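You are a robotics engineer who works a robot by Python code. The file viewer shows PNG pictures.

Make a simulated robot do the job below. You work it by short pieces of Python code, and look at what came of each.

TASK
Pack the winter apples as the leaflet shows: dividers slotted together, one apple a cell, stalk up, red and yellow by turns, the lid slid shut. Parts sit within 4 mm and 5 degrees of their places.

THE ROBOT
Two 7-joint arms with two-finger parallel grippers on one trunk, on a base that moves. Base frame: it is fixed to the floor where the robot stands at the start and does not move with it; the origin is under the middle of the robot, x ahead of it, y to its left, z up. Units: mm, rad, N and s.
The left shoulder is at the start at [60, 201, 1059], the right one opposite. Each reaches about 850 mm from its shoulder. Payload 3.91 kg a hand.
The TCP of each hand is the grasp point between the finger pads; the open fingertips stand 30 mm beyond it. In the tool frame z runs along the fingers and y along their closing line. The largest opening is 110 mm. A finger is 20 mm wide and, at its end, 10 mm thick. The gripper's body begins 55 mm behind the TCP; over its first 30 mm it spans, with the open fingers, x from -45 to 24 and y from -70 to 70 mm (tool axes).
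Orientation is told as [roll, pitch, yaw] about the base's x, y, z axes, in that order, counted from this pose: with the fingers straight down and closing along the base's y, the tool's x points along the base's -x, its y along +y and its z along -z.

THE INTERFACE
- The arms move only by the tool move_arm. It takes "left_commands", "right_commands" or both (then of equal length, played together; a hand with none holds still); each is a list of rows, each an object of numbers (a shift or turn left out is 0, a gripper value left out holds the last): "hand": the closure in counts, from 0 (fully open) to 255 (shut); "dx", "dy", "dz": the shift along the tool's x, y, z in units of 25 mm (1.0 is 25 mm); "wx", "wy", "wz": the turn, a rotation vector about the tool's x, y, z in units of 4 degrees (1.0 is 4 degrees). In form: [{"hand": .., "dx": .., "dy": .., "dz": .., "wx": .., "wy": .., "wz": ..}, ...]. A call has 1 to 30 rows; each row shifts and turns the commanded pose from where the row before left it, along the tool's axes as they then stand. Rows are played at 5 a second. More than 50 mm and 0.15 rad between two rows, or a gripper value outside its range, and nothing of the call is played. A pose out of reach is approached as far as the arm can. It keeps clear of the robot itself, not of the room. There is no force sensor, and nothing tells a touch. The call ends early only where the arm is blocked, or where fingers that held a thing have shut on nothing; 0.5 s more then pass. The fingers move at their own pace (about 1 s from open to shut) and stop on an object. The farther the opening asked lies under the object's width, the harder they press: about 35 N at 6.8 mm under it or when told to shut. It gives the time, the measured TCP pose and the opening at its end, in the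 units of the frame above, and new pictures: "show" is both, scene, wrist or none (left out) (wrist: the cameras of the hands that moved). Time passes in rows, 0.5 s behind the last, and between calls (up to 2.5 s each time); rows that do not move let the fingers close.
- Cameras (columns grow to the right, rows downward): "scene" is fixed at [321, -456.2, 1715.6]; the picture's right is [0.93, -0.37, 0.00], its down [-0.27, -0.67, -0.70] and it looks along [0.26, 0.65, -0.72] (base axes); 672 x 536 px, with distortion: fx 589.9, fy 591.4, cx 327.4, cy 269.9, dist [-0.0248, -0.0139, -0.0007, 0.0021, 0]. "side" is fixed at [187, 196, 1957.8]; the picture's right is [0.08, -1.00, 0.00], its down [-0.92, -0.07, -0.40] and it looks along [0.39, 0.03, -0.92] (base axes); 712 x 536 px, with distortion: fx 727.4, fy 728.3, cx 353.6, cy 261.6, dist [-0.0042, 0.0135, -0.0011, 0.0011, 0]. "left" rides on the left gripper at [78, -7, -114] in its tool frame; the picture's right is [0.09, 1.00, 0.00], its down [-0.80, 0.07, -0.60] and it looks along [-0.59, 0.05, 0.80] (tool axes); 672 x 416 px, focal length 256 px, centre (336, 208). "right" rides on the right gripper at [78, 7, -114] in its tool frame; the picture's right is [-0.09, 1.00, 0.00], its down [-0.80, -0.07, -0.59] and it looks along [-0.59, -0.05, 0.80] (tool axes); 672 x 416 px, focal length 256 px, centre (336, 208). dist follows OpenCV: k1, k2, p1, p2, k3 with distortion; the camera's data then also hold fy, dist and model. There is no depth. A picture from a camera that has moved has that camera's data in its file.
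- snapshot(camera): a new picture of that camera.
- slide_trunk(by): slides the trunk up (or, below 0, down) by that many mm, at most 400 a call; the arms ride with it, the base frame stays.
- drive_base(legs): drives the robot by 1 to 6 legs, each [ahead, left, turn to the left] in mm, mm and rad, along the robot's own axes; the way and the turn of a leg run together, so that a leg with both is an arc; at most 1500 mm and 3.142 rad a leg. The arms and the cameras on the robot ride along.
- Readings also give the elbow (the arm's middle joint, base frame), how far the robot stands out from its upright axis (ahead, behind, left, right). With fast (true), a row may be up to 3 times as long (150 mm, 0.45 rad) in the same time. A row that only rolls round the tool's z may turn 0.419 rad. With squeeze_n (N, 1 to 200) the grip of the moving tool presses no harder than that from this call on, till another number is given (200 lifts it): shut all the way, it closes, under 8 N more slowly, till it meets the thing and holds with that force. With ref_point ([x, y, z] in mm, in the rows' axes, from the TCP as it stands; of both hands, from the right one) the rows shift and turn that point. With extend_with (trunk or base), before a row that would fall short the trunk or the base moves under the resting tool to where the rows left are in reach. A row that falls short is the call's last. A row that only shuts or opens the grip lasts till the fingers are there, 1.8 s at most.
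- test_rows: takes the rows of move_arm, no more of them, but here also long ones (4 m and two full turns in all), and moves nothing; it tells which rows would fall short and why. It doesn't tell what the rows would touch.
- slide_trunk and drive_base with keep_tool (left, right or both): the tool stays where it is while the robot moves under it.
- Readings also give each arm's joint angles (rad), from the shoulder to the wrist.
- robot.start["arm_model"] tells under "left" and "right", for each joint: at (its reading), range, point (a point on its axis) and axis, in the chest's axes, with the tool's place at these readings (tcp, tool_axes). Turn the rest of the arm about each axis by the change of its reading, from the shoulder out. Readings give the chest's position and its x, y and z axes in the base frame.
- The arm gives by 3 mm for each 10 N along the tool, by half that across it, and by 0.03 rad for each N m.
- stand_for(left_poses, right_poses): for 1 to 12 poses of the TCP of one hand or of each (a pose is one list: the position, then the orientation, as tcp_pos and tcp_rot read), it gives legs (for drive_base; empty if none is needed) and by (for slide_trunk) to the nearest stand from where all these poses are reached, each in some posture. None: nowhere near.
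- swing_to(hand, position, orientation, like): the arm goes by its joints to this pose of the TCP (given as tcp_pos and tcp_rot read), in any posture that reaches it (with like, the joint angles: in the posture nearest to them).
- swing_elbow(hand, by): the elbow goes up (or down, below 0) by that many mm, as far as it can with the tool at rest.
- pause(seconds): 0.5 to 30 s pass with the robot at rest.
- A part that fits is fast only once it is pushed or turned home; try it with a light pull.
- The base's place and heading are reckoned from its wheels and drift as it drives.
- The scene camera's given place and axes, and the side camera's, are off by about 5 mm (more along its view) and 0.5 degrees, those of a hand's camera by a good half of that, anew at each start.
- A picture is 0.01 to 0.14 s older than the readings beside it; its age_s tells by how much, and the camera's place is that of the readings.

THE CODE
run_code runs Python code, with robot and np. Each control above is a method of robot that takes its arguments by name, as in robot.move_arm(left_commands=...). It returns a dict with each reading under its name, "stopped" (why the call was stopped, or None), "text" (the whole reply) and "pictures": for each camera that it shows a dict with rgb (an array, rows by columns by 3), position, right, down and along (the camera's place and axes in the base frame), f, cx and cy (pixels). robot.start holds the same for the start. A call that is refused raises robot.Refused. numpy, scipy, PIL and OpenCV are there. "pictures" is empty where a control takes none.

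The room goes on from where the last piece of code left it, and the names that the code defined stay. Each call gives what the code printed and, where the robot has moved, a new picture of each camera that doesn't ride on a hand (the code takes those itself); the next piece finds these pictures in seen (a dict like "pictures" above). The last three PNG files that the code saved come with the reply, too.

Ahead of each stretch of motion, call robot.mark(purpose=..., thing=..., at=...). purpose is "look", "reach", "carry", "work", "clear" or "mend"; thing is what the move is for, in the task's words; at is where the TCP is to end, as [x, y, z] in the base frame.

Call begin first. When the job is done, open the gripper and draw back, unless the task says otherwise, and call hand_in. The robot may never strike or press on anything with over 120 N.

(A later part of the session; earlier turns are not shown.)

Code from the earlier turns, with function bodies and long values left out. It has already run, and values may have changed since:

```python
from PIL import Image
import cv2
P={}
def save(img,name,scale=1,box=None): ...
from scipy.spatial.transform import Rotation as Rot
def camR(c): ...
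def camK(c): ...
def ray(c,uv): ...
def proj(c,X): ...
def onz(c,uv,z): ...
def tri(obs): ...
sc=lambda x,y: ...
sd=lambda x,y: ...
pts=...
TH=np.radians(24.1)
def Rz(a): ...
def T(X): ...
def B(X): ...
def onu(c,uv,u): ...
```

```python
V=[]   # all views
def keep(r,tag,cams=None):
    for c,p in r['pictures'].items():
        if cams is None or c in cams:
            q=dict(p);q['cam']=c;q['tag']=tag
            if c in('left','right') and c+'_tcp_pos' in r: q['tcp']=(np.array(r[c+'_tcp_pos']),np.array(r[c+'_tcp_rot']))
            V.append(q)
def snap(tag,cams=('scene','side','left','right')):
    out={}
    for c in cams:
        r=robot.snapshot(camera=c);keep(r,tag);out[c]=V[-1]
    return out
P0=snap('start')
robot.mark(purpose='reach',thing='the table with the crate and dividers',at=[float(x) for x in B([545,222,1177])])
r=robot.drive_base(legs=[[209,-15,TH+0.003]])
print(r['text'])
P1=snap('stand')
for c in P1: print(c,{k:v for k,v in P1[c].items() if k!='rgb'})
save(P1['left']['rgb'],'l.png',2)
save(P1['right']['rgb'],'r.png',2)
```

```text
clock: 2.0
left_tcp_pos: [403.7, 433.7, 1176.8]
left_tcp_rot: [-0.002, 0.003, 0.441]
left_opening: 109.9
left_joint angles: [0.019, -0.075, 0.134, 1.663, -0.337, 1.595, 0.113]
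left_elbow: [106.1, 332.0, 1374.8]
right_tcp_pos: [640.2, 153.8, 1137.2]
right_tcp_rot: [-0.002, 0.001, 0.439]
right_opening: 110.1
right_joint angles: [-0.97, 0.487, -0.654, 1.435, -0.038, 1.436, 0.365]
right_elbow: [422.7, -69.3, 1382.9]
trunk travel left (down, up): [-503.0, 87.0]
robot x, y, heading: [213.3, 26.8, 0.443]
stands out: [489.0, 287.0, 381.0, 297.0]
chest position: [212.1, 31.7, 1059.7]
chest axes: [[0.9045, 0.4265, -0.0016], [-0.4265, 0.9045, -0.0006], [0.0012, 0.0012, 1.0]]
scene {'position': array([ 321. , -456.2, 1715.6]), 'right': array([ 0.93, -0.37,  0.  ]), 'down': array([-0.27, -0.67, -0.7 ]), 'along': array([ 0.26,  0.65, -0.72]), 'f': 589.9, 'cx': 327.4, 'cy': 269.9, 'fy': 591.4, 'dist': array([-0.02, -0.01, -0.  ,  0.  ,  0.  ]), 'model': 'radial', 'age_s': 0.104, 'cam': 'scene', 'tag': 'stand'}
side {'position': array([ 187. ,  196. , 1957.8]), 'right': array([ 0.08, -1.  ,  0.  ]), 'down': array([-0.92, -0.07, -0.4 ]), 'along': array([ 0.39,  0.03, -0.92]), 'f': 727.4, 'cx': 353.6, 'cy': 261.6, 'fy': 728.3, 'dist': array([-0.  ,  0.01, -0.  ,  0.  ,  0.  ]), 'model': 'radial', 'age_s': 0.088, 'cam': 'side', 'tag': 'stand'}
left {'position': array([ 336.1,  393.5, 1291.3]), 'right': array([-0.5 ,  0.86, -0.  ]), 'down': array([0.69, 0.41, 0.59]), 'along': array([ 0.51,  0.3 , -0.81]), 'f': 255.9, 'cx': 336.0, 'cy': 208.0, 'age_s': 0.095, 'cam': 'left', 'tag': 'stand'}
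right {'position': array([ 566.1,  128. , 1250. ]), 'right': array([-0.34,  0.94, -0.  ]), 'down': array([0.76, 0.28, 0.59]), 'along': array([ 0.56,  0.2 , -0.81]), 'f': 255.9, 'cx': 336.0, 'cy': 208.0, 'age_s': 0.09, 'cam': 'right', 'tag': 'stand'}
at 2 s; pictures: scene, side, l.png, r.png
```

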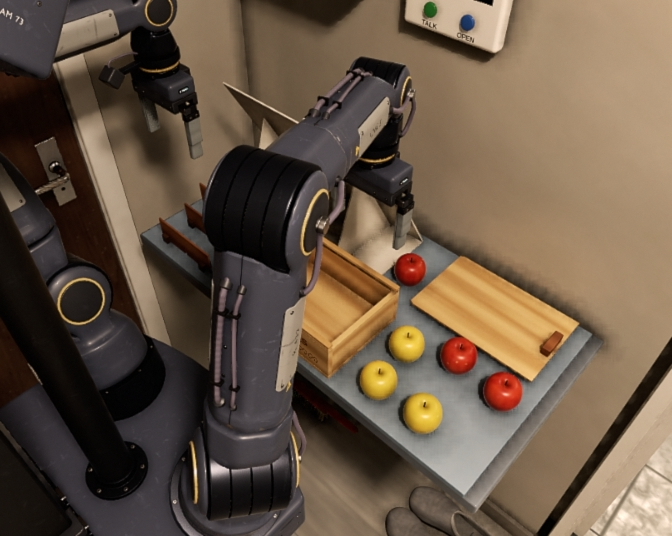

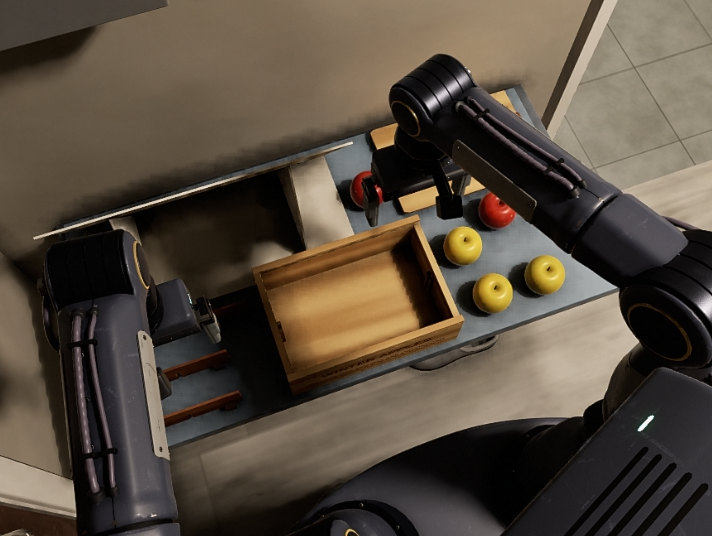

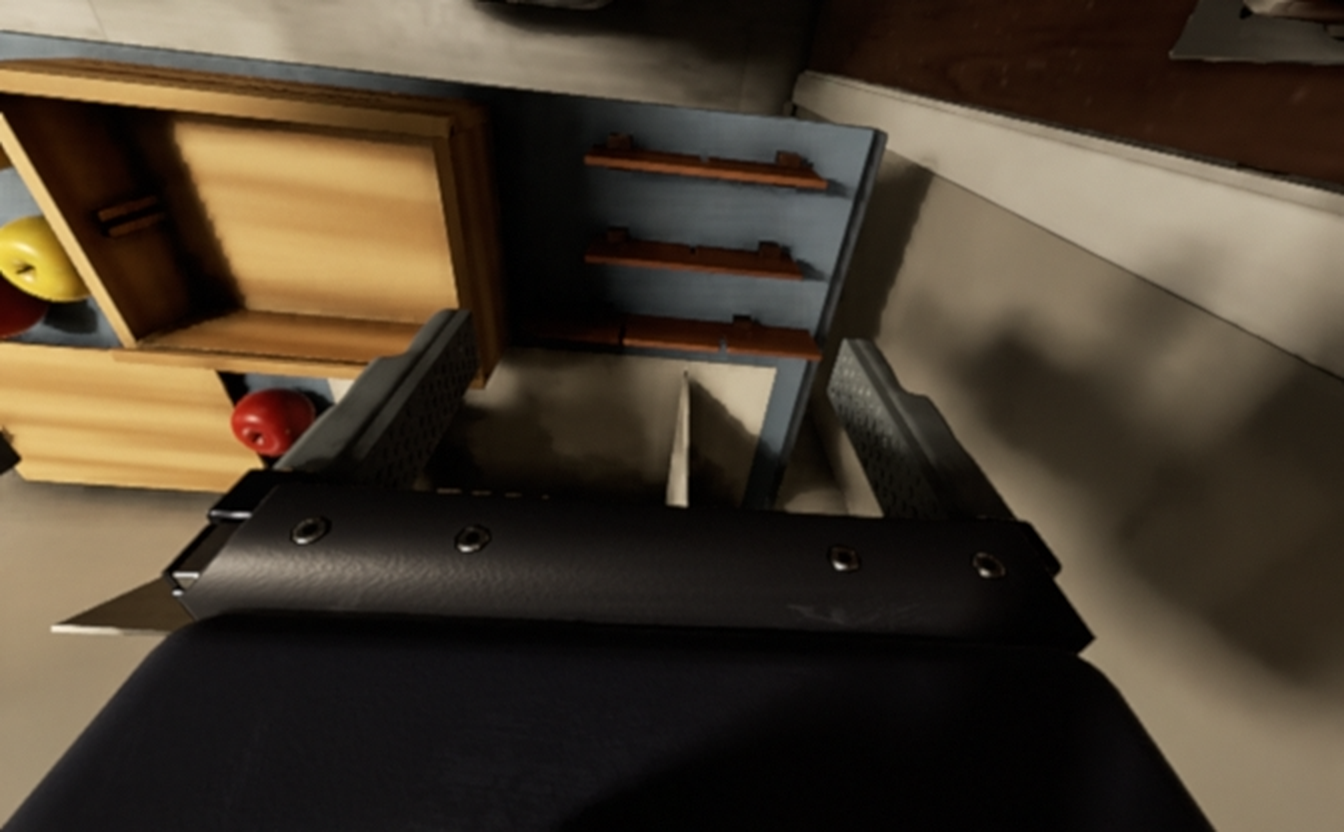

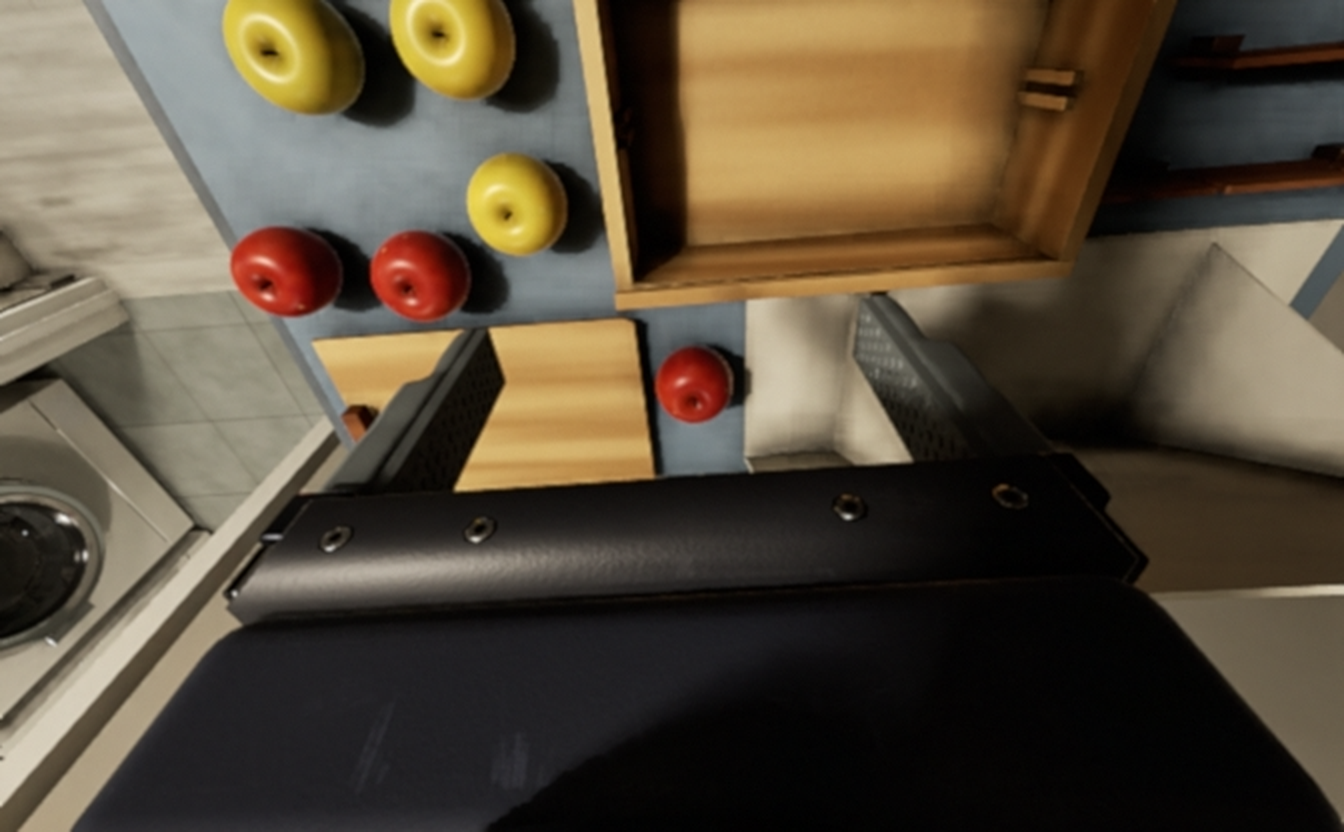

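```python
print('shadow corner',T(tri([(P['scene'],np.array([328,26.])),(P['side'],np.array([71,52.]))])[0]))
for c,a,b in [('scene',(330,25),(364,0)),('side',(73,50),(95,27))]:
    A=onu(P[c],a,928);Bb=onu(P[c],b,928);print(A,Bb,A+(Bb-A)*(103-A[1])/(Bb[1]-A[1]))
print([ (z,proj(P['scene'],B([928,103,z]))) for z in (1300,1350,1400)])
print('intercom',onu(P['scene'],(503,48),928),[onu(P['scene'],(495,53),u) for u in (915,905,895)])
print('room corner',[onu(P['scene'],uv,928) for uv in [(241,0),(249,90)]])
R0=np.diag([-1.,1,-1])
def rot2R(rpy): return Rot.from_euler('xyz',rpy).as_matrix()@R0
def R2rot(R): return Rot.from_matrix(R@R0).as_euler('xyz')
AM=robot.start['arm_model']
def fk(h,q,full=False):
    m=AM[h];R=np.eye(3);t=np.zeros(3);ps=[]
    for i in range(7):
        p=np.array(m['point'][i]);a=np.array(m['axis'][i]);a=a/np.linalg.norm(a)
        ps.append(R@p+t)
        Ri=Rot.from_rotvec(a*(q[i]-m['at'][i])).as_matrix()
        t=t+R@(p-Ri@p);R=R@Ri
    out=(R@np.array(m['tcp'])+t,R@np.array(m['tool_axes']).T)
    return out+(np.array(ps),) if full else out
S=r
def fkb(h,q,S):
    C=np.array(S['chest axes']).T;c=np.array(S['chest position'])
    p,R,ps=fk(h,q,True);return C@p+c,C@R,ps@C.T+c
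for h in ('left','right'):
    p,R,ps=fkb(h,S[h+'_joint angles'],S);print(p,R2rot(R),S[h+'_tcp_pos'],S[h+'_tcp_rot'],S[h+'_joint angles'],T(ps[1]))
r=robot.snapshot(camera='left');print(r['text'],r.keys())
for h in ('left','right'):
  for PP,SS in ((P0,robot.start),(P1,S)):
    R=rot2R(SS[h+'_tcp_rot']);print(h,(PP[h]['position']-SS[h+'_tcp_pos'])@R, np.round(Rot.from_matrix(R.T@camR(PP[h])).as_rotvec(),5).tolist())
```

```text
shadow corner [ 925.23  237.09 1227.63]
[ 928.    240.42 1223.63] [ 928.    156.17 1294.36] [ 928.    103.   1338.99]
[ 928.    231.38 1234.9 ] [ 928.    194.88 1262.03] [ 928.    103.   1330.31]
[(1300, array([[386.98,   5.12]])), (1350, array([[389.11, -24.81]])), (1400, array([[391.38, -56.81]]))]
intercom [ 928.   -131.35 1299.76] [array([ 915.  , -126.44, 1294.44]), array([ 905.  , -131.65, 1299.65]), array([ 895.  , -136.86, 1304.87])]
room corner [array([ 928.  ,  513.41, 1198.27]), array([928.  , 517.2 , 978.51])]
[ 402.62  431.56 1178.62] [-0.    0.    0.44] [403.7, 433.7, 1176.8] [-0.002, 0.003, 0.441] [0.019, -0.075, 0.134, 1.663, -0.337, 1.595, 0.113] [ 261.23  144.27 1059.89]
[ 637.7   153.03 1137.84] [0.   0.   0.44] [640.2, 153.8, 1137.2] [-0.002, 0.001, 0.439] [-0.97, 0.487, -0.654, 1.435, -0.038, 1.436, 0.365] [ 269.29 -258.56 1059.93]
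taken dict_keys(['stopped', 'text', 'taken', 'pictures'])
left [  77.43   -6.59 -113.45] [-0.51574, -0.4732, 1.4274]
left [  78.63   -7.73 -114.25] [-0.51432, -0.47165, 1.42875]
right [  78.91    7.12 -115.3 ] [-0.47989, -0.52541, 1.59735]
right [  78.15    7.92 -112.74] [-0.48122, -0.52357, 1.59712]
at 2 s; pictures: none, as the robot has not moved
```

```python
print(proj(P1['left'],B([741,-69,1139]))*2, proj(P1['right'],B([[741,150,1139],[741,50,1139]]))*2)
print(onu(P1['left'],sd(52,629),741),onu(P1['right'],sd(1300,592),741))
from scipy.interpolate import CubicSpline, PchipInterpolator
def RT(yaw,tilt=0,roll=0):
    # tool orientation: yaw (deg) from the table's axes; tilt>0 swings the fingers toward the wall; roll>0 swings them to the left
    return Rz(TH)@Rot.from_euler('y',-tilt,degrees=True).as_matrix()@Rot.from_euler('x',roll,degrees=True).as_matrix()@Rz(np.radians(yaw))@R0
def toW(p,R,near=0):
    M=Rz(TH).T@R@R0
    a=Rot.from_matrix(M).as_euler('YXZ',degrees=True)
    y=a[2]+360*np.round((near-a[2])/360)
    return np.r_[T(p),y,-a[0],a[1]]
def fromW(w): return B(w[:3]),RT(*w[3:6])
CMD={h:toW(np.array(S[h+'_tcp_pos']),rot2R(S[h+'_tcp_rot'])) for h in('left','right')}
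GR={'left':0,'right':0}
def meas(h,r=None):
    r=r or S
    return toW(np.array(r[h+'_tcp_pos']),rot2R(r[h+'_tcp_rot']),CMD[h][3])
def path(w0,wps,step=40,ang=7.5,n=None,rad=30,ease=2.0):
    W=[np.array(w0,float)]+[np.r_[w,np.zeros(6-len(w))].astype(float) for w in wps]
    pts=[W[0]]
    for i in range(1,len(W)-1):
        la=np.linalg.norm((W[i]-W[i-1])[:3]);lb=np.linalg.norm((W[i+1]-W[i])[:3])
        ra=rad[i-1] if np.ndim(rad) else rad
        a=W[i]+(W[i-1]-W[i])*min(.5,ra/max(la,1e-6));b=W[i]+(W[i+1]-W[i])*min(.5,ra/max(lb,1e-6))
        for t in np.linspace(0,1,12): pts.append((1-t)**2*a+2*t*(1-t)*W[i]+t*t*b)
    pts.append(W[-1]);pts=np.array(pts);d=np.diff(pts,axis=0)
    c=np.maximum(np.linalg.norm(d[:,:3],axis=1)/step,np.linalg.norm(d[:,3:],axis=1)/ang)+1e-9
    s=np.r_[0,np.cumsum(c)]
    if n is None: n=int(np.ceil(s[-1]+ease))
    t=(np.arange(n)+.5);v=np.minimum(1,np.minimum(t,n-t)/max(ease,1e-6));ss=np.cumsum(v)/v.sum()*s[-1]
    return np.array([np.interp(ss,s,pts[:,k]) for k in range(6)]).T
def cnt(mm): return float(np.clip(round(255*(1-mm/110)),0,255))
def rows(w0,W,grip=None):
    out=[];p,R=fromW(w0)
    for i,w in enumerate(W):
        p2,R2=fromW(w);d=R.T@(p2-p)/25;a=np.degrees(Rot.from_matrix(R.T@R2).as_rotvec())/4
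        row=dict(zip(['dx','dy','dz','wx','wy','wz'],[float(round(x,5)) for x in np.r_[d,a]]))
        if grip and i in grip: row['hand']=cnt(grip[i])
        out.append(row);p,R=p2,R2
    return out
LOG=[]
def go(left=None,right=None,gl=None,gr=None,test=False,tag=None,**kw):
    global S
    a={};Ws={'left':left,'right':right};g={'left':gl,'right':gr}
    n=max(len(w) for w in Ws.values() if w is not None)
    for h,W in Ws.items():
        if W is None: continue
        W=np.array(W);W=np.vstack([W]+[W[-1:]]*(n-len(W)));Ws[h]=W
        a[h+'_commands']=rows(CMD[h],W,g[h])
    if test:
        print(n,robot.test_rows(**a)['text']);return
    r=robot.move_arm(**a,**kw);S=r
    for h,W in Ws.items():
        if W is None: continue
        CMD[h]=W[-1].copy()
        print(h,n,'rows cmd',CMD[h],'meas',meas(h),'open',r[h+'_opening'],'q',r[h+'_joint angles'],'elbow',T(r[h+'_elbow']))
    LOG.append((tag,{h:CMD[h].copy() for h in CMD},{k:v for k,v in r.items() if k!='pictures'}))
    print('stopped:',r['stopped'],'| chest',r['chest position'],'| t',r['clock'])
    if r['stopped']: print(r['text'])
    return r
print(CMD)
Wl=path(CMD['left'],[[690,105,1205,-150,4],[745,75,1200,-176,6],[772,70,1168,-180,6],[802,70,1128,-180,6]],ang=8.2,step=35)
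print(Wl)
go(left=Wl,test=True)
```

```text
[[ 58.86 614.71]] [[1455.81  580.83]
 [1160.84  592.4 ]]
[ 741.    -65.25 1146.75] [ 741.     95.88 1140.98]
{'left': array([ 545.6 ,  231.05, 1176.8 ,    1.17,   -0.17,   -0.12]), 'right': array([ 647.2 , -121.02, 1137.2 ,    1.05,   -0.06,   -0.12])}
[[ 547.56  229.34 1177.18   -0.88   -0.11   -0.12]
 [ 553.43  224.22 1178.33   -7.03    0.06   -0.11]
 [ 561.26  217.38 1179.86  -15.22    0.28   -0.11]
 [ 569.09  210.55 1181.39  -23.42    0.51   -0.1 ]
 [ 576.92  203.72 1182.92  -31.62    0.73   -0.09]
 [ 584.75  196.88 1184.44  -39.81    0.96   -0.09]
 [ 592.58  190.05 1185.97  -48.01    1.19   -0.08]
 [ 600.41  183.21 1187.5   -56.2     1.41   -0.07]
 [ 608.24  176.38 1189.03  -64.4     1.64   -0.07]
 [ 616.06  169.54 1190.56  -72.6     1.87   -0.06]
 [ 623.89  162.71 1192.09  -80.79    2.09   -0.05]
 [ 631.72  155.88 1193.62  -88.99    2.32   -0.05]
 [ 639.55  149.04 1195.15  -97.18    2.54   -0.04]
 [ 647.38  142.21 1196.68 -105.38    2.77   -0.03]
 [ 655.21  135.37 1198.21 -113.58    3.     -0.03]
 [ 663.04  128.54 1199.73 -121.77    3.22   -0.02]
 [ 670.96  121.68 1201.23 -129.97    3.45   -0.02]
 [ 679.71  114.59 1202.46 -138.16    3.72   -0.01]
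 [ 689.8   107.13 1203.25 -146.36    4.04   -0.01]
 [ 701.79   99.16 1203.42 -154.55    4.44   -0.  ]
 [ 716.92   90.32 1202.55 -162.73    4.98    0.  ]
 [ 735.33   80.86 1199.1  -170.9     5.59    0.  ]
 [ 759.15   72.39 1183.22 -178.09    6.      0.  ]
 [ 780.96   70.11 1155.97 -179.91    6.      0.  ]
 [ 796.75   70.   1135.   -180.      6.      0.  ]
 [ 802.     70.   1128.   -180.      6.      0.  ]]
26 every row is in reach
at 2 s; pictures: scene, side
```

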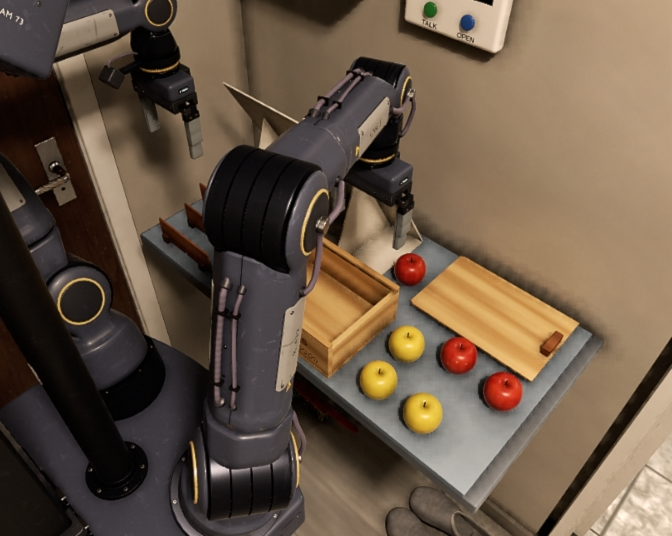

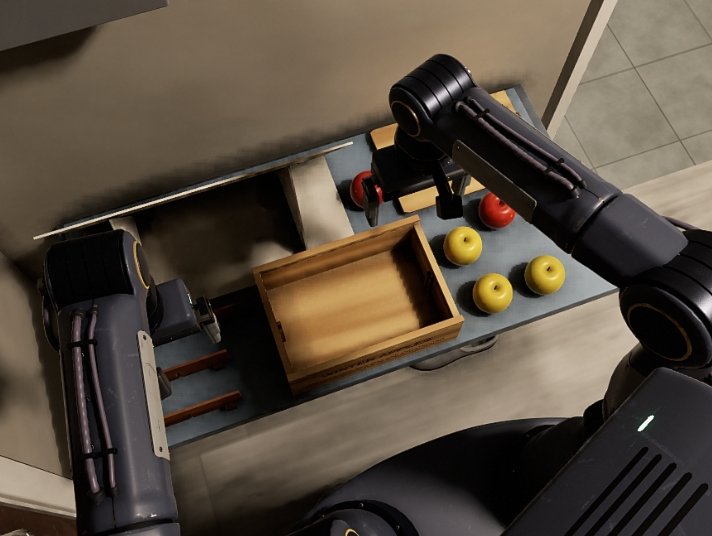

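```python
def mark(purpose,thing,w): robot.mark(purpose=purpose,thing=thing,at=[float(round(x,1)) for x in B(np.array(w[:3],float))])
mark('look','the leaflet',Wl[-1])
go(left=Wl,gl={2:32},tag='leaf')
P2=snap('leaf')
save(P2['left']['rgb'],'l.png',2)
def rectify(c,o,ex,ey,w,h,s=3):
    gx,gy=np.meshgrid(np.arange(int(w*s))/s,np.arange(int(h*s))/s)
    X=np.array(o)+gx[...,None]*np.array(ex)+gy[...,None]*np.array(ey)
    Xc=(B(X.reshape(-1,3))-c['position'])@camR(c);x=Xc[:,0]/Xc[:,2];y=Xc[:,1]/Xc[:,2]
    K,d=camK(c);r2=x*x+y*y;k=1+d[0]*r2+d[1]*r2*r2
    xx=x*k+2*d[2]*x*y+d[3]*(r2+2*x*x);yy=y*k+d[2]*(r2+2*y*y)+2*d[3]*x*y
    return cv2.remap(np.asarray(c['rgb']).astype(np.uint8),(xx*K[0,0]+K[0,2]).reshape(gx.shape).astype('f4'),(yy*K[1,1]+K[1,2]).reshape(gx.shape).astype('f4'),cv2.INTER_CUBIC)
save(rectify(P2['left'],[736,-85,1148],[0,1,0],[.5,0,-.866],450,330),'a.png')
```

```text
left 26 rows cmd [ 802.   70. 1128. -180.    6.    0.] meas [ 799.42   68.66 1131.   -179.89    6.13    0.01] open 31.7 q [-0.129, 0.78, 0.468, 0.881, -0.681, 1.602, -2.695] elbow [ 495.48  200.56 1294.9 ]
stopped: None | chest [212.6, 31.5, 1059.8] | t 8.3
at 8 s; pictures: scene, side, l.png, a.png
```

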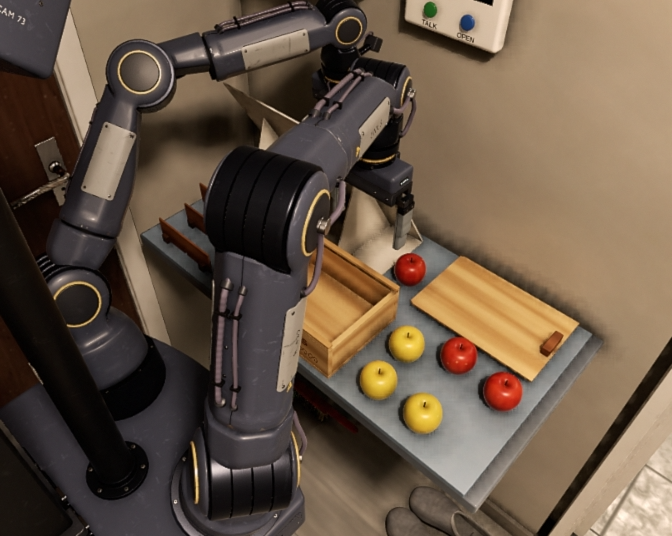

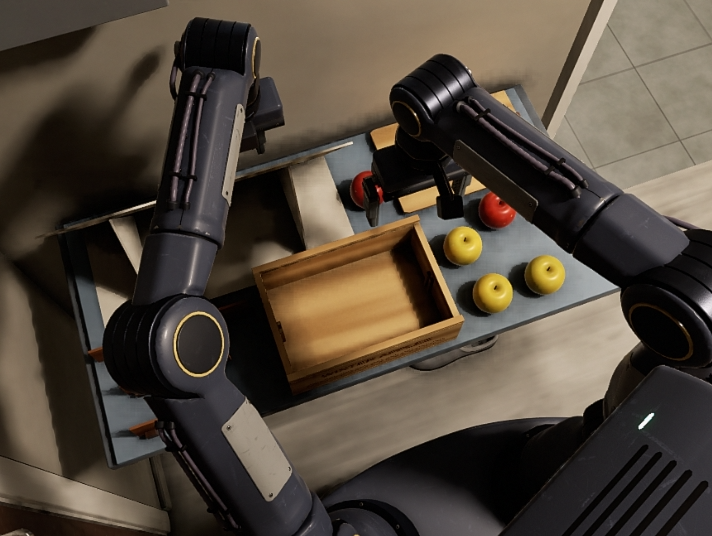

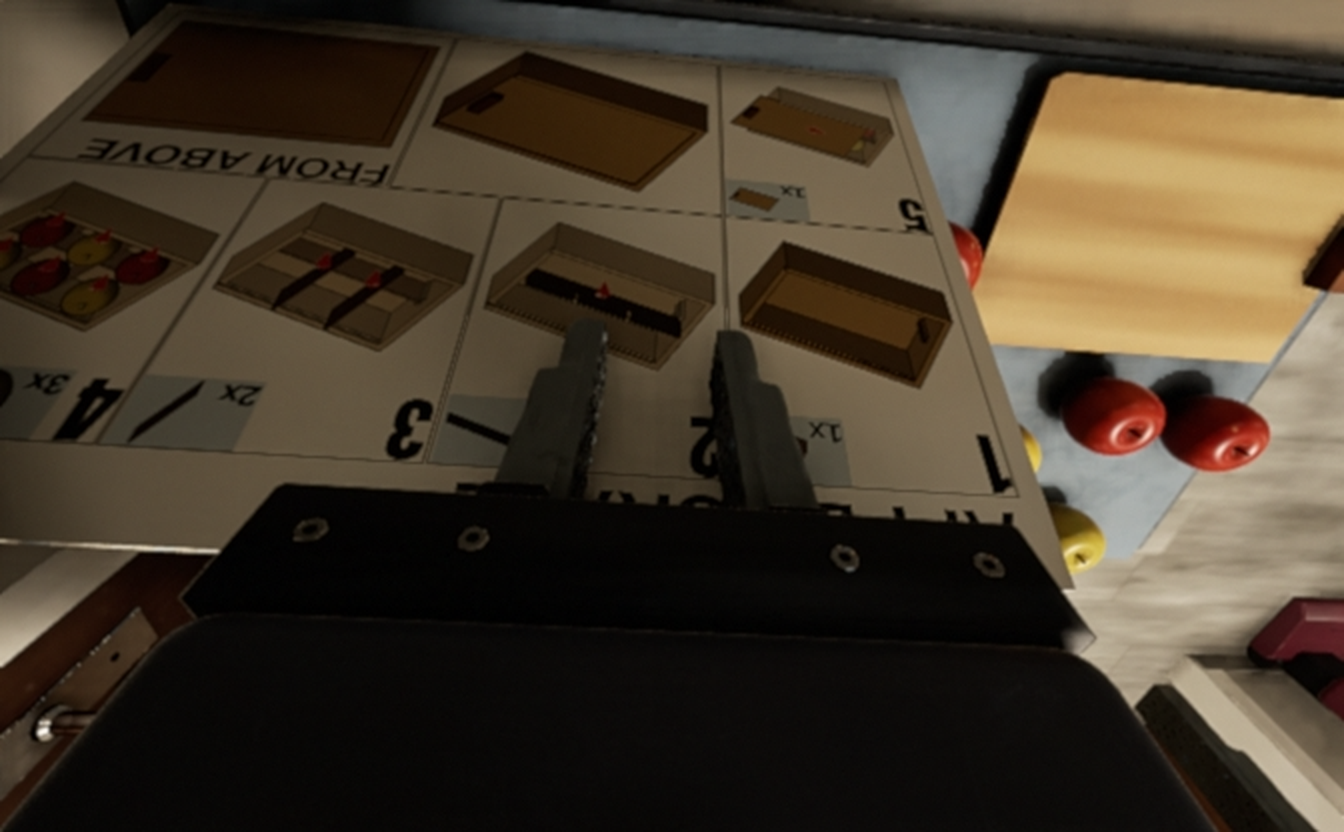

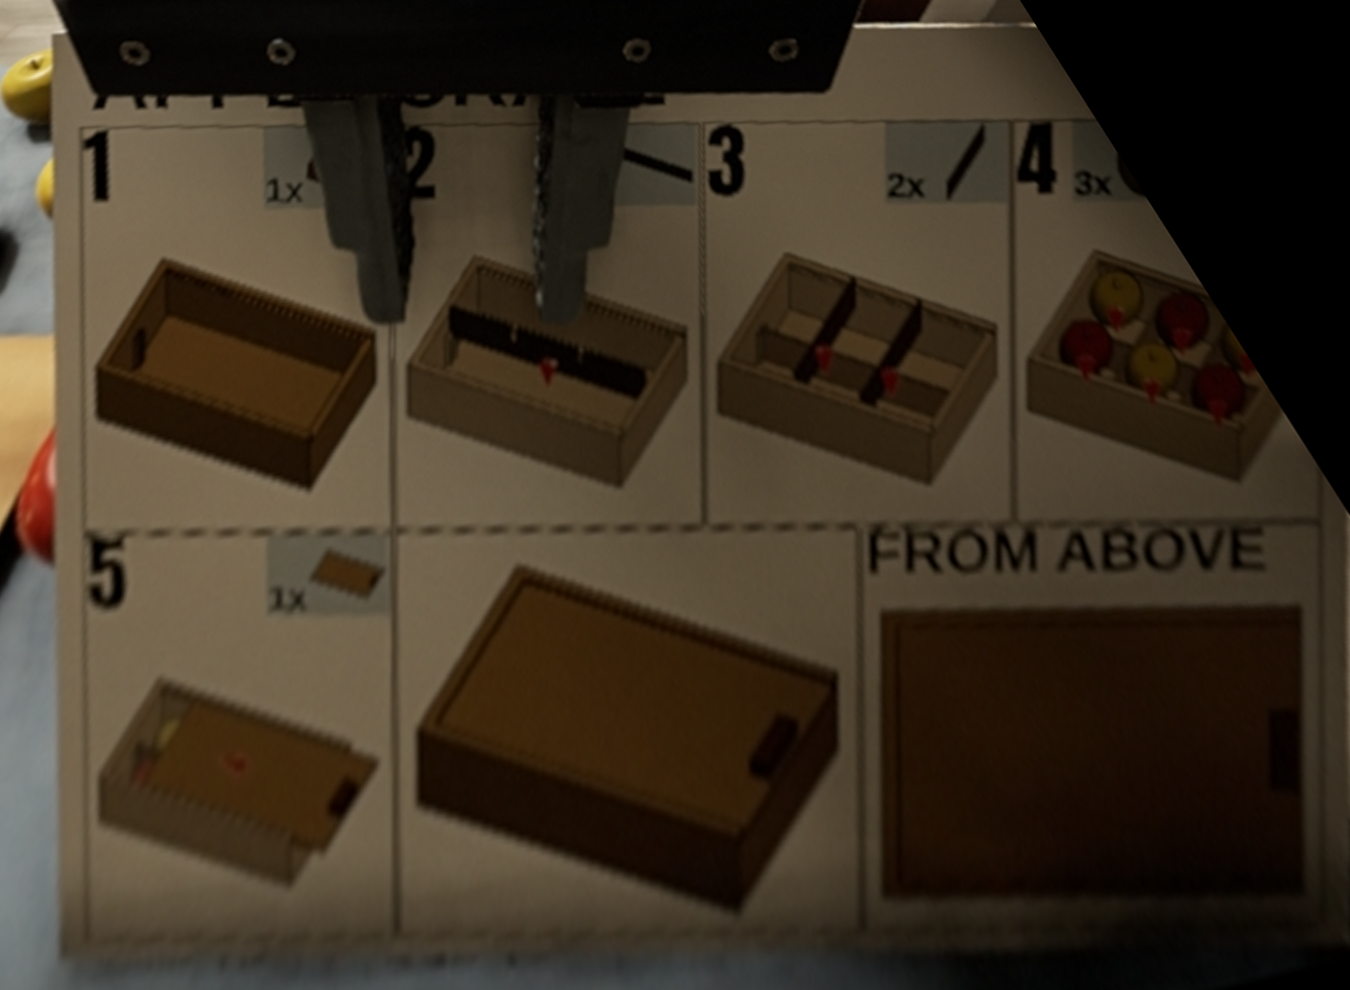

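```python
def zoom(c,name,box,scale,gamma=1.0,lines=None,pts=None,grid=True):
    im=(255*(np.asarray(c['rgb'],float).clip(0,255)/255)**gamma).astype(np.uint8)
    x0,y0,x1,y1=box
    im=cv2.resize(im[y0:y1,x0:x1],None,fx=scale,fy=scale,interpolation=cv2.INTER_CUBIC)
    f=lambda p:(int(round(((p[0]-x0+.5)*scale-.5)*16)),int(round(((p[1]-y0+.5)*scale-.5)*16)))
    if lines is not None:
        for a,b in lines:
            X=np.linspace(a,b,12)
            if ((B(X)-c['position'])@camR(c))[:,2].min()<10: continue
            q=proj(c,B(X))
            if np.abs(q).max()>3000: continue
            for i in range(11): cv2.line(im,f(q[i]),f(q[i+1]),(0,255,255),1,cv2.LINE_AA,4)
    if pts is not None:
        for p in pts: cv2.circle(im,f(p),24,(0,255,0),-1,cv2.LINE_AA,4)
    if grid:
        st=10 if scale>=5 else 20 if scale>=3 else 50
        for x in range(-(-x0//st)*st,x1,st):
            X=int((x-x0+.5)*scale);cv2.line(im,(X,0),(X,8),(255,255,255));cv2.putText(im,str(x),(X-12,20),0,.4,(255,255,255))
        for y in range(-(-y0//st)*st,y1,st):
            Y=int((y-y0+.5)*scale);cv2.line(im,(0,Y),(8,Y),(255,255,255));cv2.putText(im,str(y),(10,Y+4),0,.4,(255,255,255))
    if name: Image.fromarray(im).save(name)
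    return im
# several pictures at rest average out the grain
def snap(tag,cams=('scene','side','left','right'),n=4):
    out={}
    for c in cams:
        ps=[robot.snapshot(camera=c)['pictures'][c] for i in range(n)]
        q=dict(ps[-1]);q['rgb']=np.mean([np.asarray(p['rgb'],float) for p in ps],0);q['cam']=c;q['tag']=tag
        q['allpos']=np.array([p['position'] for p in ps]);q['sd']=np.std([np.asarray(p['rgb'],float) for p in ps],0).mean()
        q['S']={k:v for k,v in S.items() if k!='pictures'};q['cmd']={h:CMD[h].copy() for h in CMD}
        V.append(q);out[c]=q
    return out
P2=snap('leaf')
print([(c,P2[c]['sd'],P2[c]['allpos']) for c in P2],P1['right']['position'],S['right_tcp_pos'],S['right_tcp_rot'],S['right_joint angles'])
zoom(P2['right'],'a.png',(270,0,470,170),7,.6)
zoom(P2['right'],'b.png',(472,0,672,170),7,.6)
zoom(P2['scene'],'c.png',(285,230,430,390),8,.7)
```

```text
[('scene', np.float64(0.6019285766730469), array([[ 321. , -456.2, 1715.6],
       [ 321. , -456.2, 1715.6],
       [ 321. , -456.2, 1715.6],
       [ 321. , -456.2, 1715.6]])), ('side', np.float64(0.5994258153471621), array([[ 187. ,  196. , 1957.8],
       [ 187. ,  196. , 1957.8],
       [ 187. ,  196. , 1957.8],
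       [ 187. ,  196. , 1957.8]])), ('left', np.float64(1.8438267856798085), array([[ 756.4,  422.3, 1252.7],
       [ 756.4,  422.3, 1252.7],
       [ 756.4,  422.3, 1252.7],
       [ 756.4,  422.3, 1252.7]])), ('right', np.float64(3.145601441616473), array([[ 565.2,  126. , 1250.4],
       [ 565.2,  126. , 1250.4],
       [ 565.2,  126. , 1250.4],
       [ 565.2,  126. , 1250.4]]))] [ 566.1  128.  1250. ] [639.0, 154.8, 1137.6] [-0.002, 0.001, 0.439] [-0.974, 0.483, -0.654, 1.438, -0.04, 1.435, 0.367]
at 8 s; pictures: a.png, b.png, c.png
```

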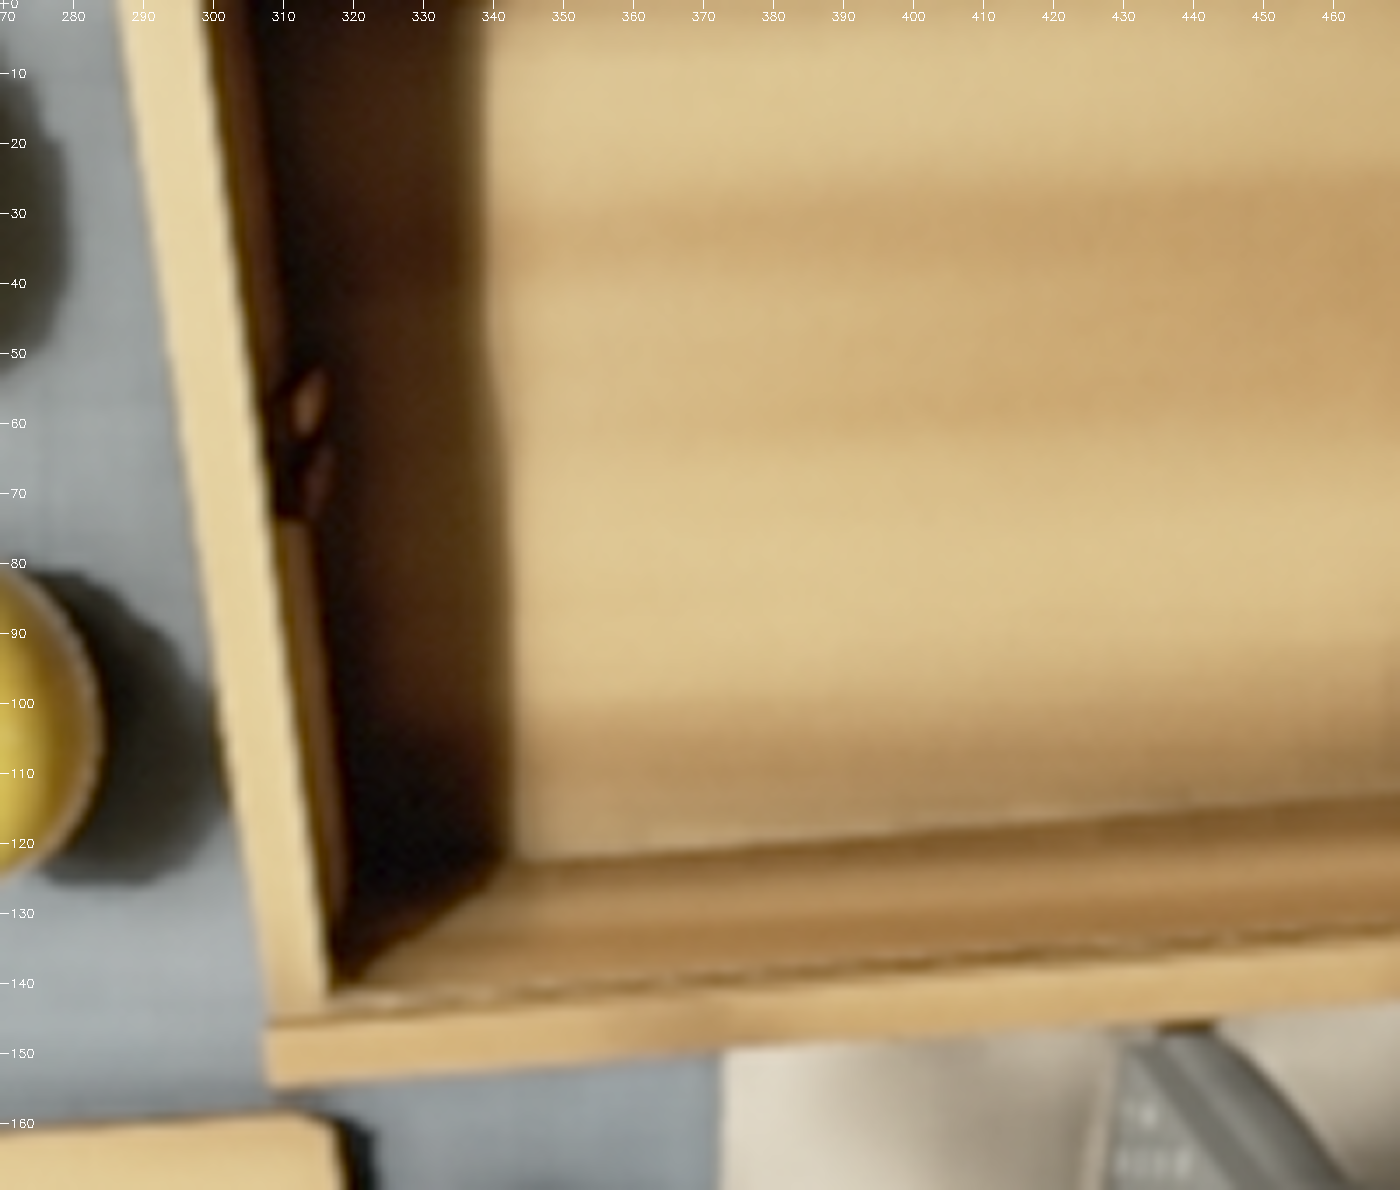

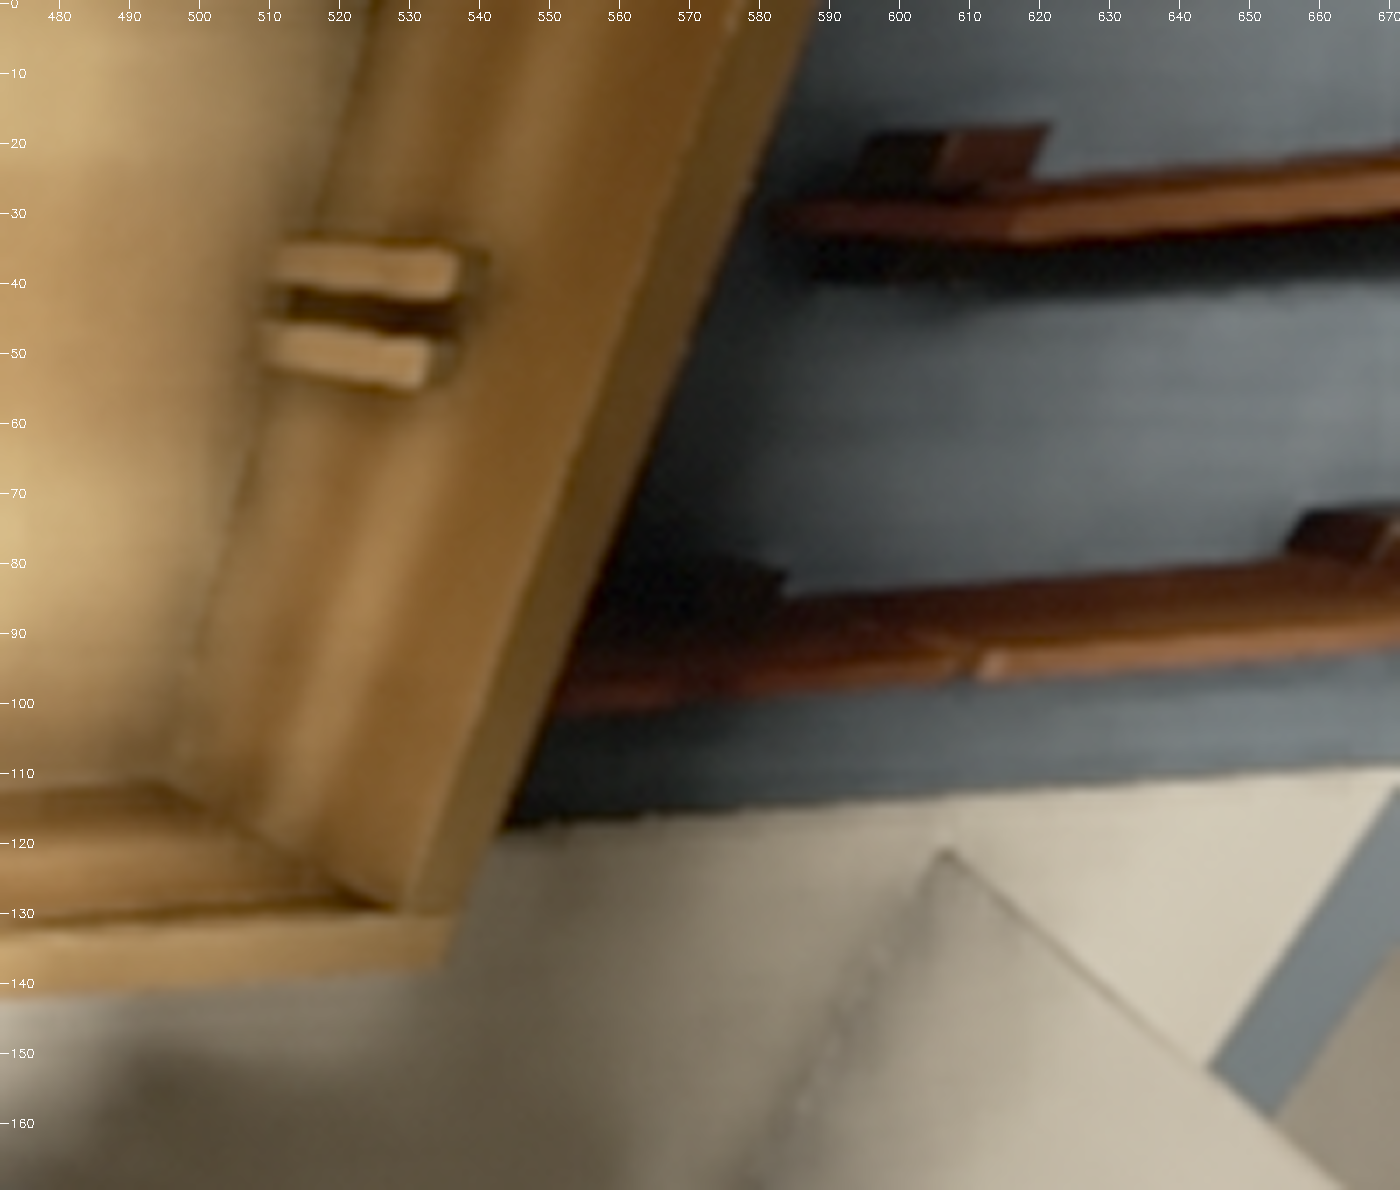

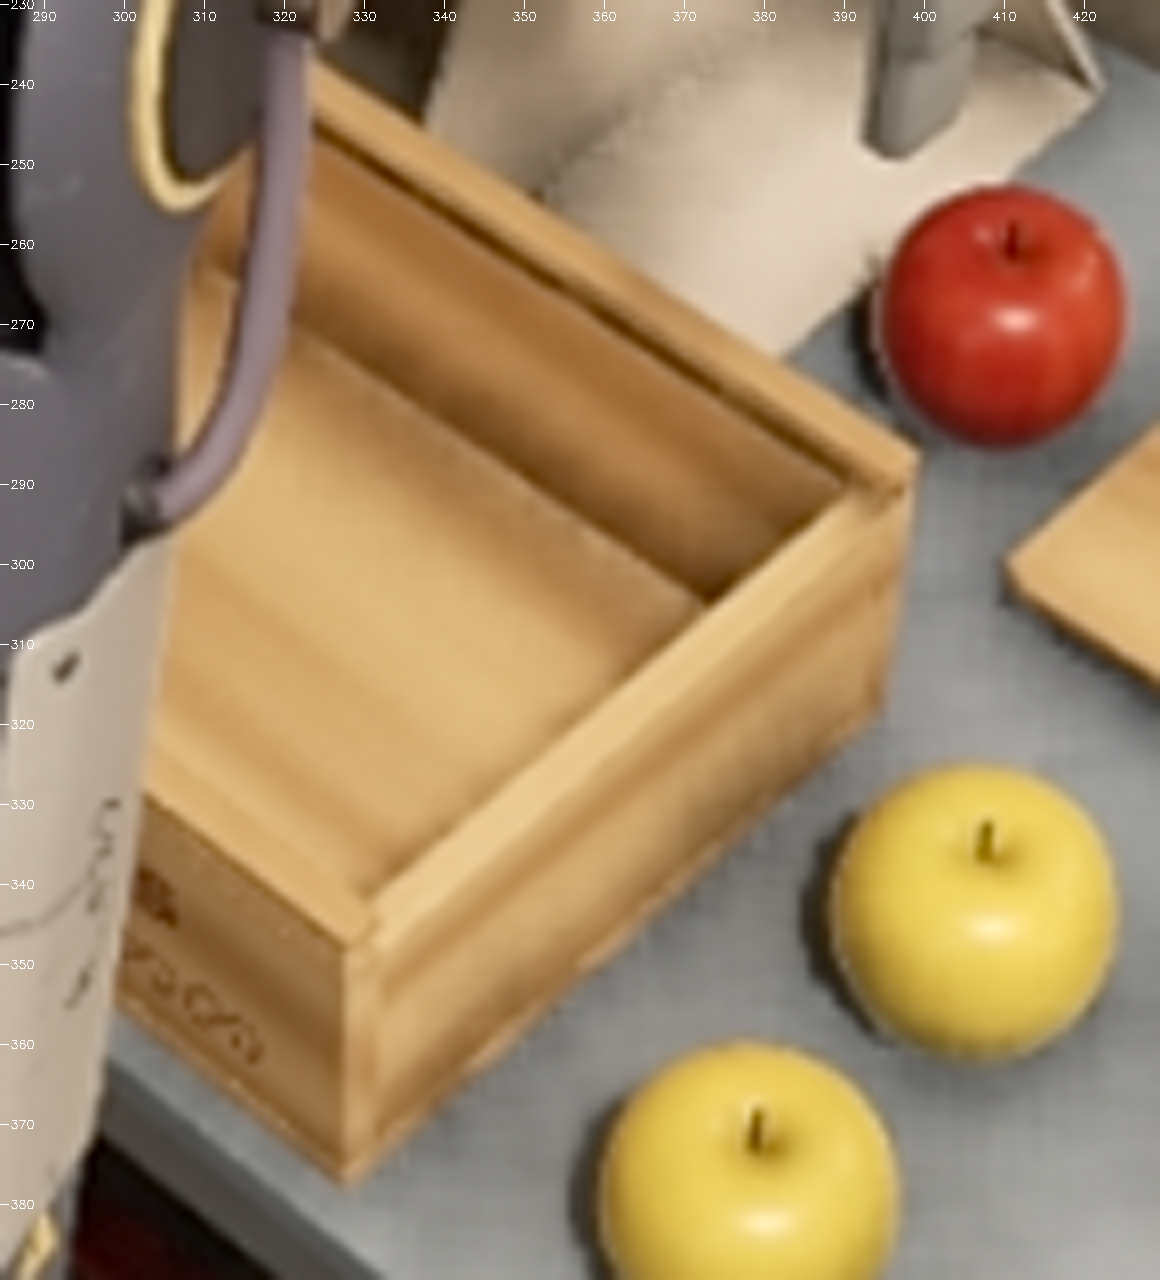

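```python
Wl=path(CMD['left'],[[772,70,1168,-180,6],[745,75,1200,-176,6],[680,115,1200,-148,3],[645,215,1120,-100,0],[648,248,1055,-90,0]],ang=8.2,step=35)
mark('reach','the long divider',[660,251,922])
go(left=Wl,tag='preL')
P3=snap('preL')
zoom(P3['left'],'l.png',(0,0,672,300),2,.7)
zoom(P3['right'],'r.png',(0,0,672,300),2,.7)
```

```text
left 16 rows cmd [ 648.  248. 1055.  -90.    0.    0.] meas [ 647.6   246.99 1057.2   -90.22   -0.23   -0.06] open 31.7 q [0.168, 0.281, 0.148, 1.623, -0.41, 1.258, -1.485] elbow [ 349.2   273.45 1360.9 ]
stopped: None | chest [212.1, 31.7, 1059.8] | t 12.0
at 12 s; pictures: scene, side, l.png, r.png
```

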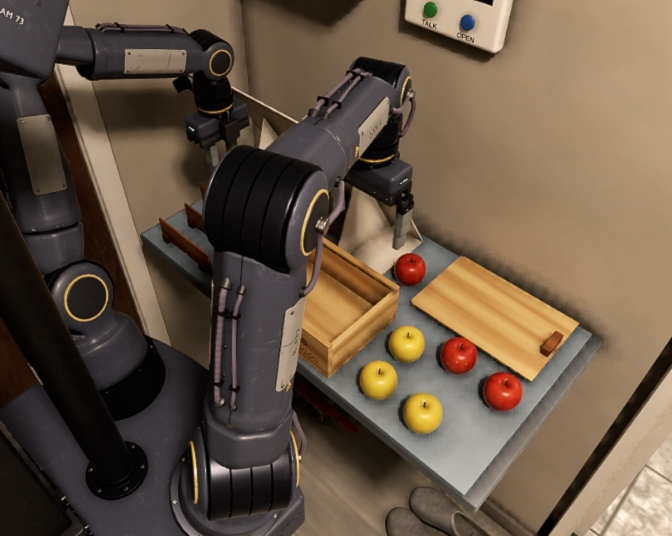

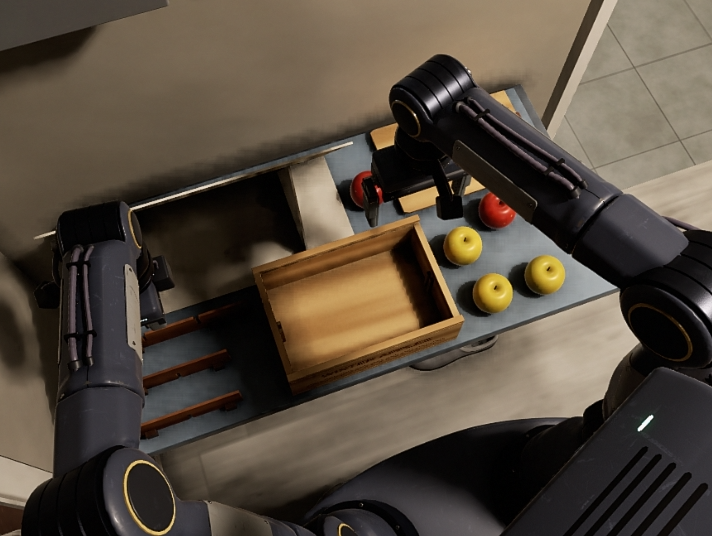

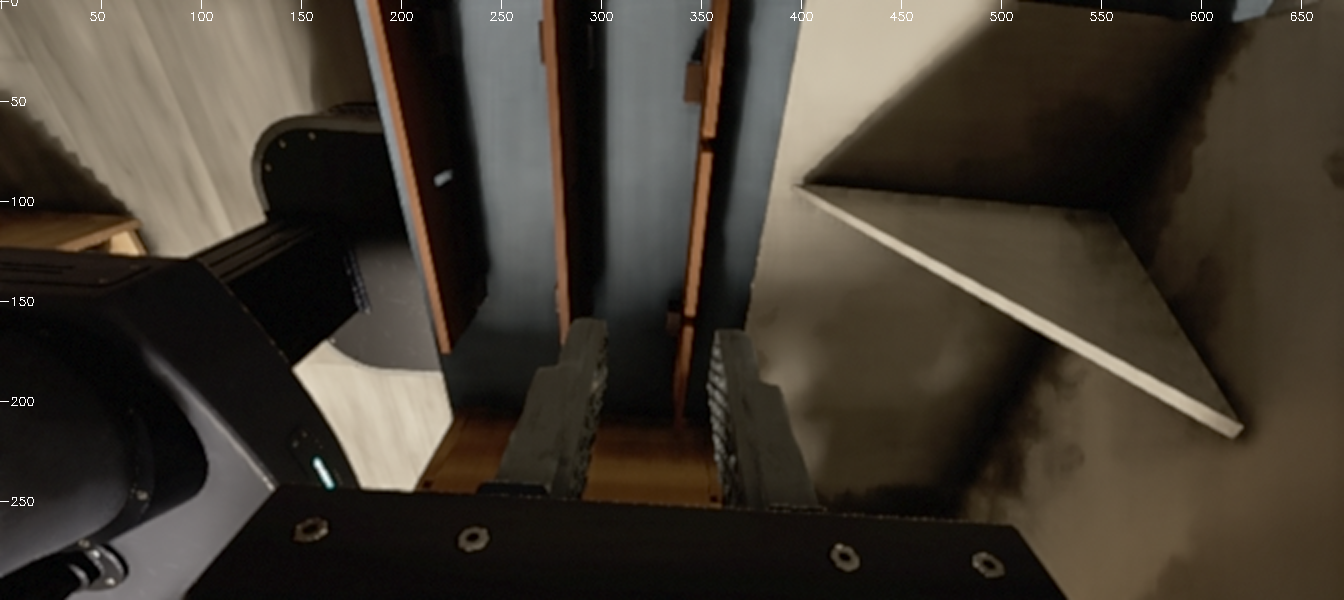

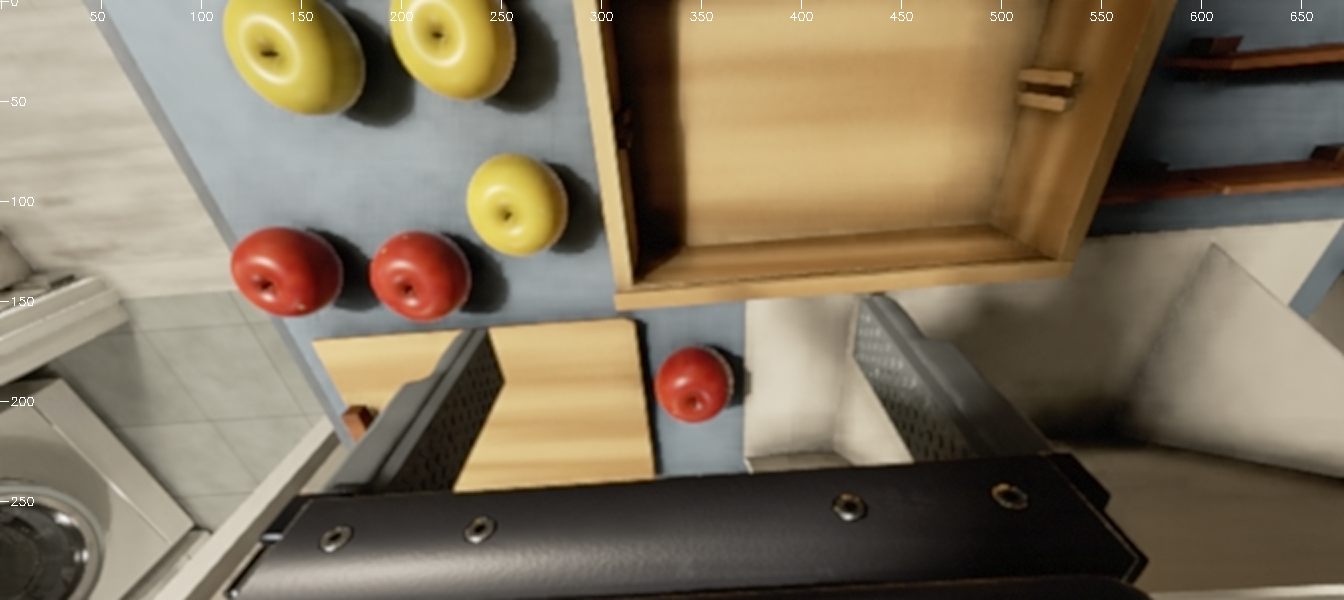

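```python
def tile(ims,name,cols=2):
    h=max(i.shape[0] for i in ims);w=max(i.shape[1] for i in ims);rws=-(-len(ims)//cols)
    o=np.zeros((h*rws,w*cols,3),np.uint8)
    for k,i in enumerate(ims): o[k//cols*h:k//cols*h+i.shape[0],k%cols*w:k%cols*w+i.shape[1]]=i
    Image.fromarray(o).save(name)
tile([zoom(P0['left'],None,(185,145,255,205),10,.5),zoom(P1['left'],None,(400,155,470,215),10,.6),zoom(P2['left'],None,(255,150,325,210),10,.5),zoom(P2['left'],None,(340,150,410,210),10,.5)],'a.png')
tile([zoom(P0['right'],None,(190,150,260,210),10,.5),zoom(P0['right'],None,(420,135,490,195),10,.5),zoom(P2['right'],None,(190,150,260,210),10,.5),zoom(P2['right'],None,(420,135,490,195),10,.6)],'b.png')
tile([zoom(P1['left'],None,(80,230,320,320),6,.6),zoom(P1['left'],None,(330,240,570,330),6,.6),zoom(P2['right'],None,(100,230,340,320),6,.6),zoom(P2['right'],None,(350,215,590,305),6,.6)],'c.png',1)
```

```text
at 12 s; pictures: a.png, b.png
```

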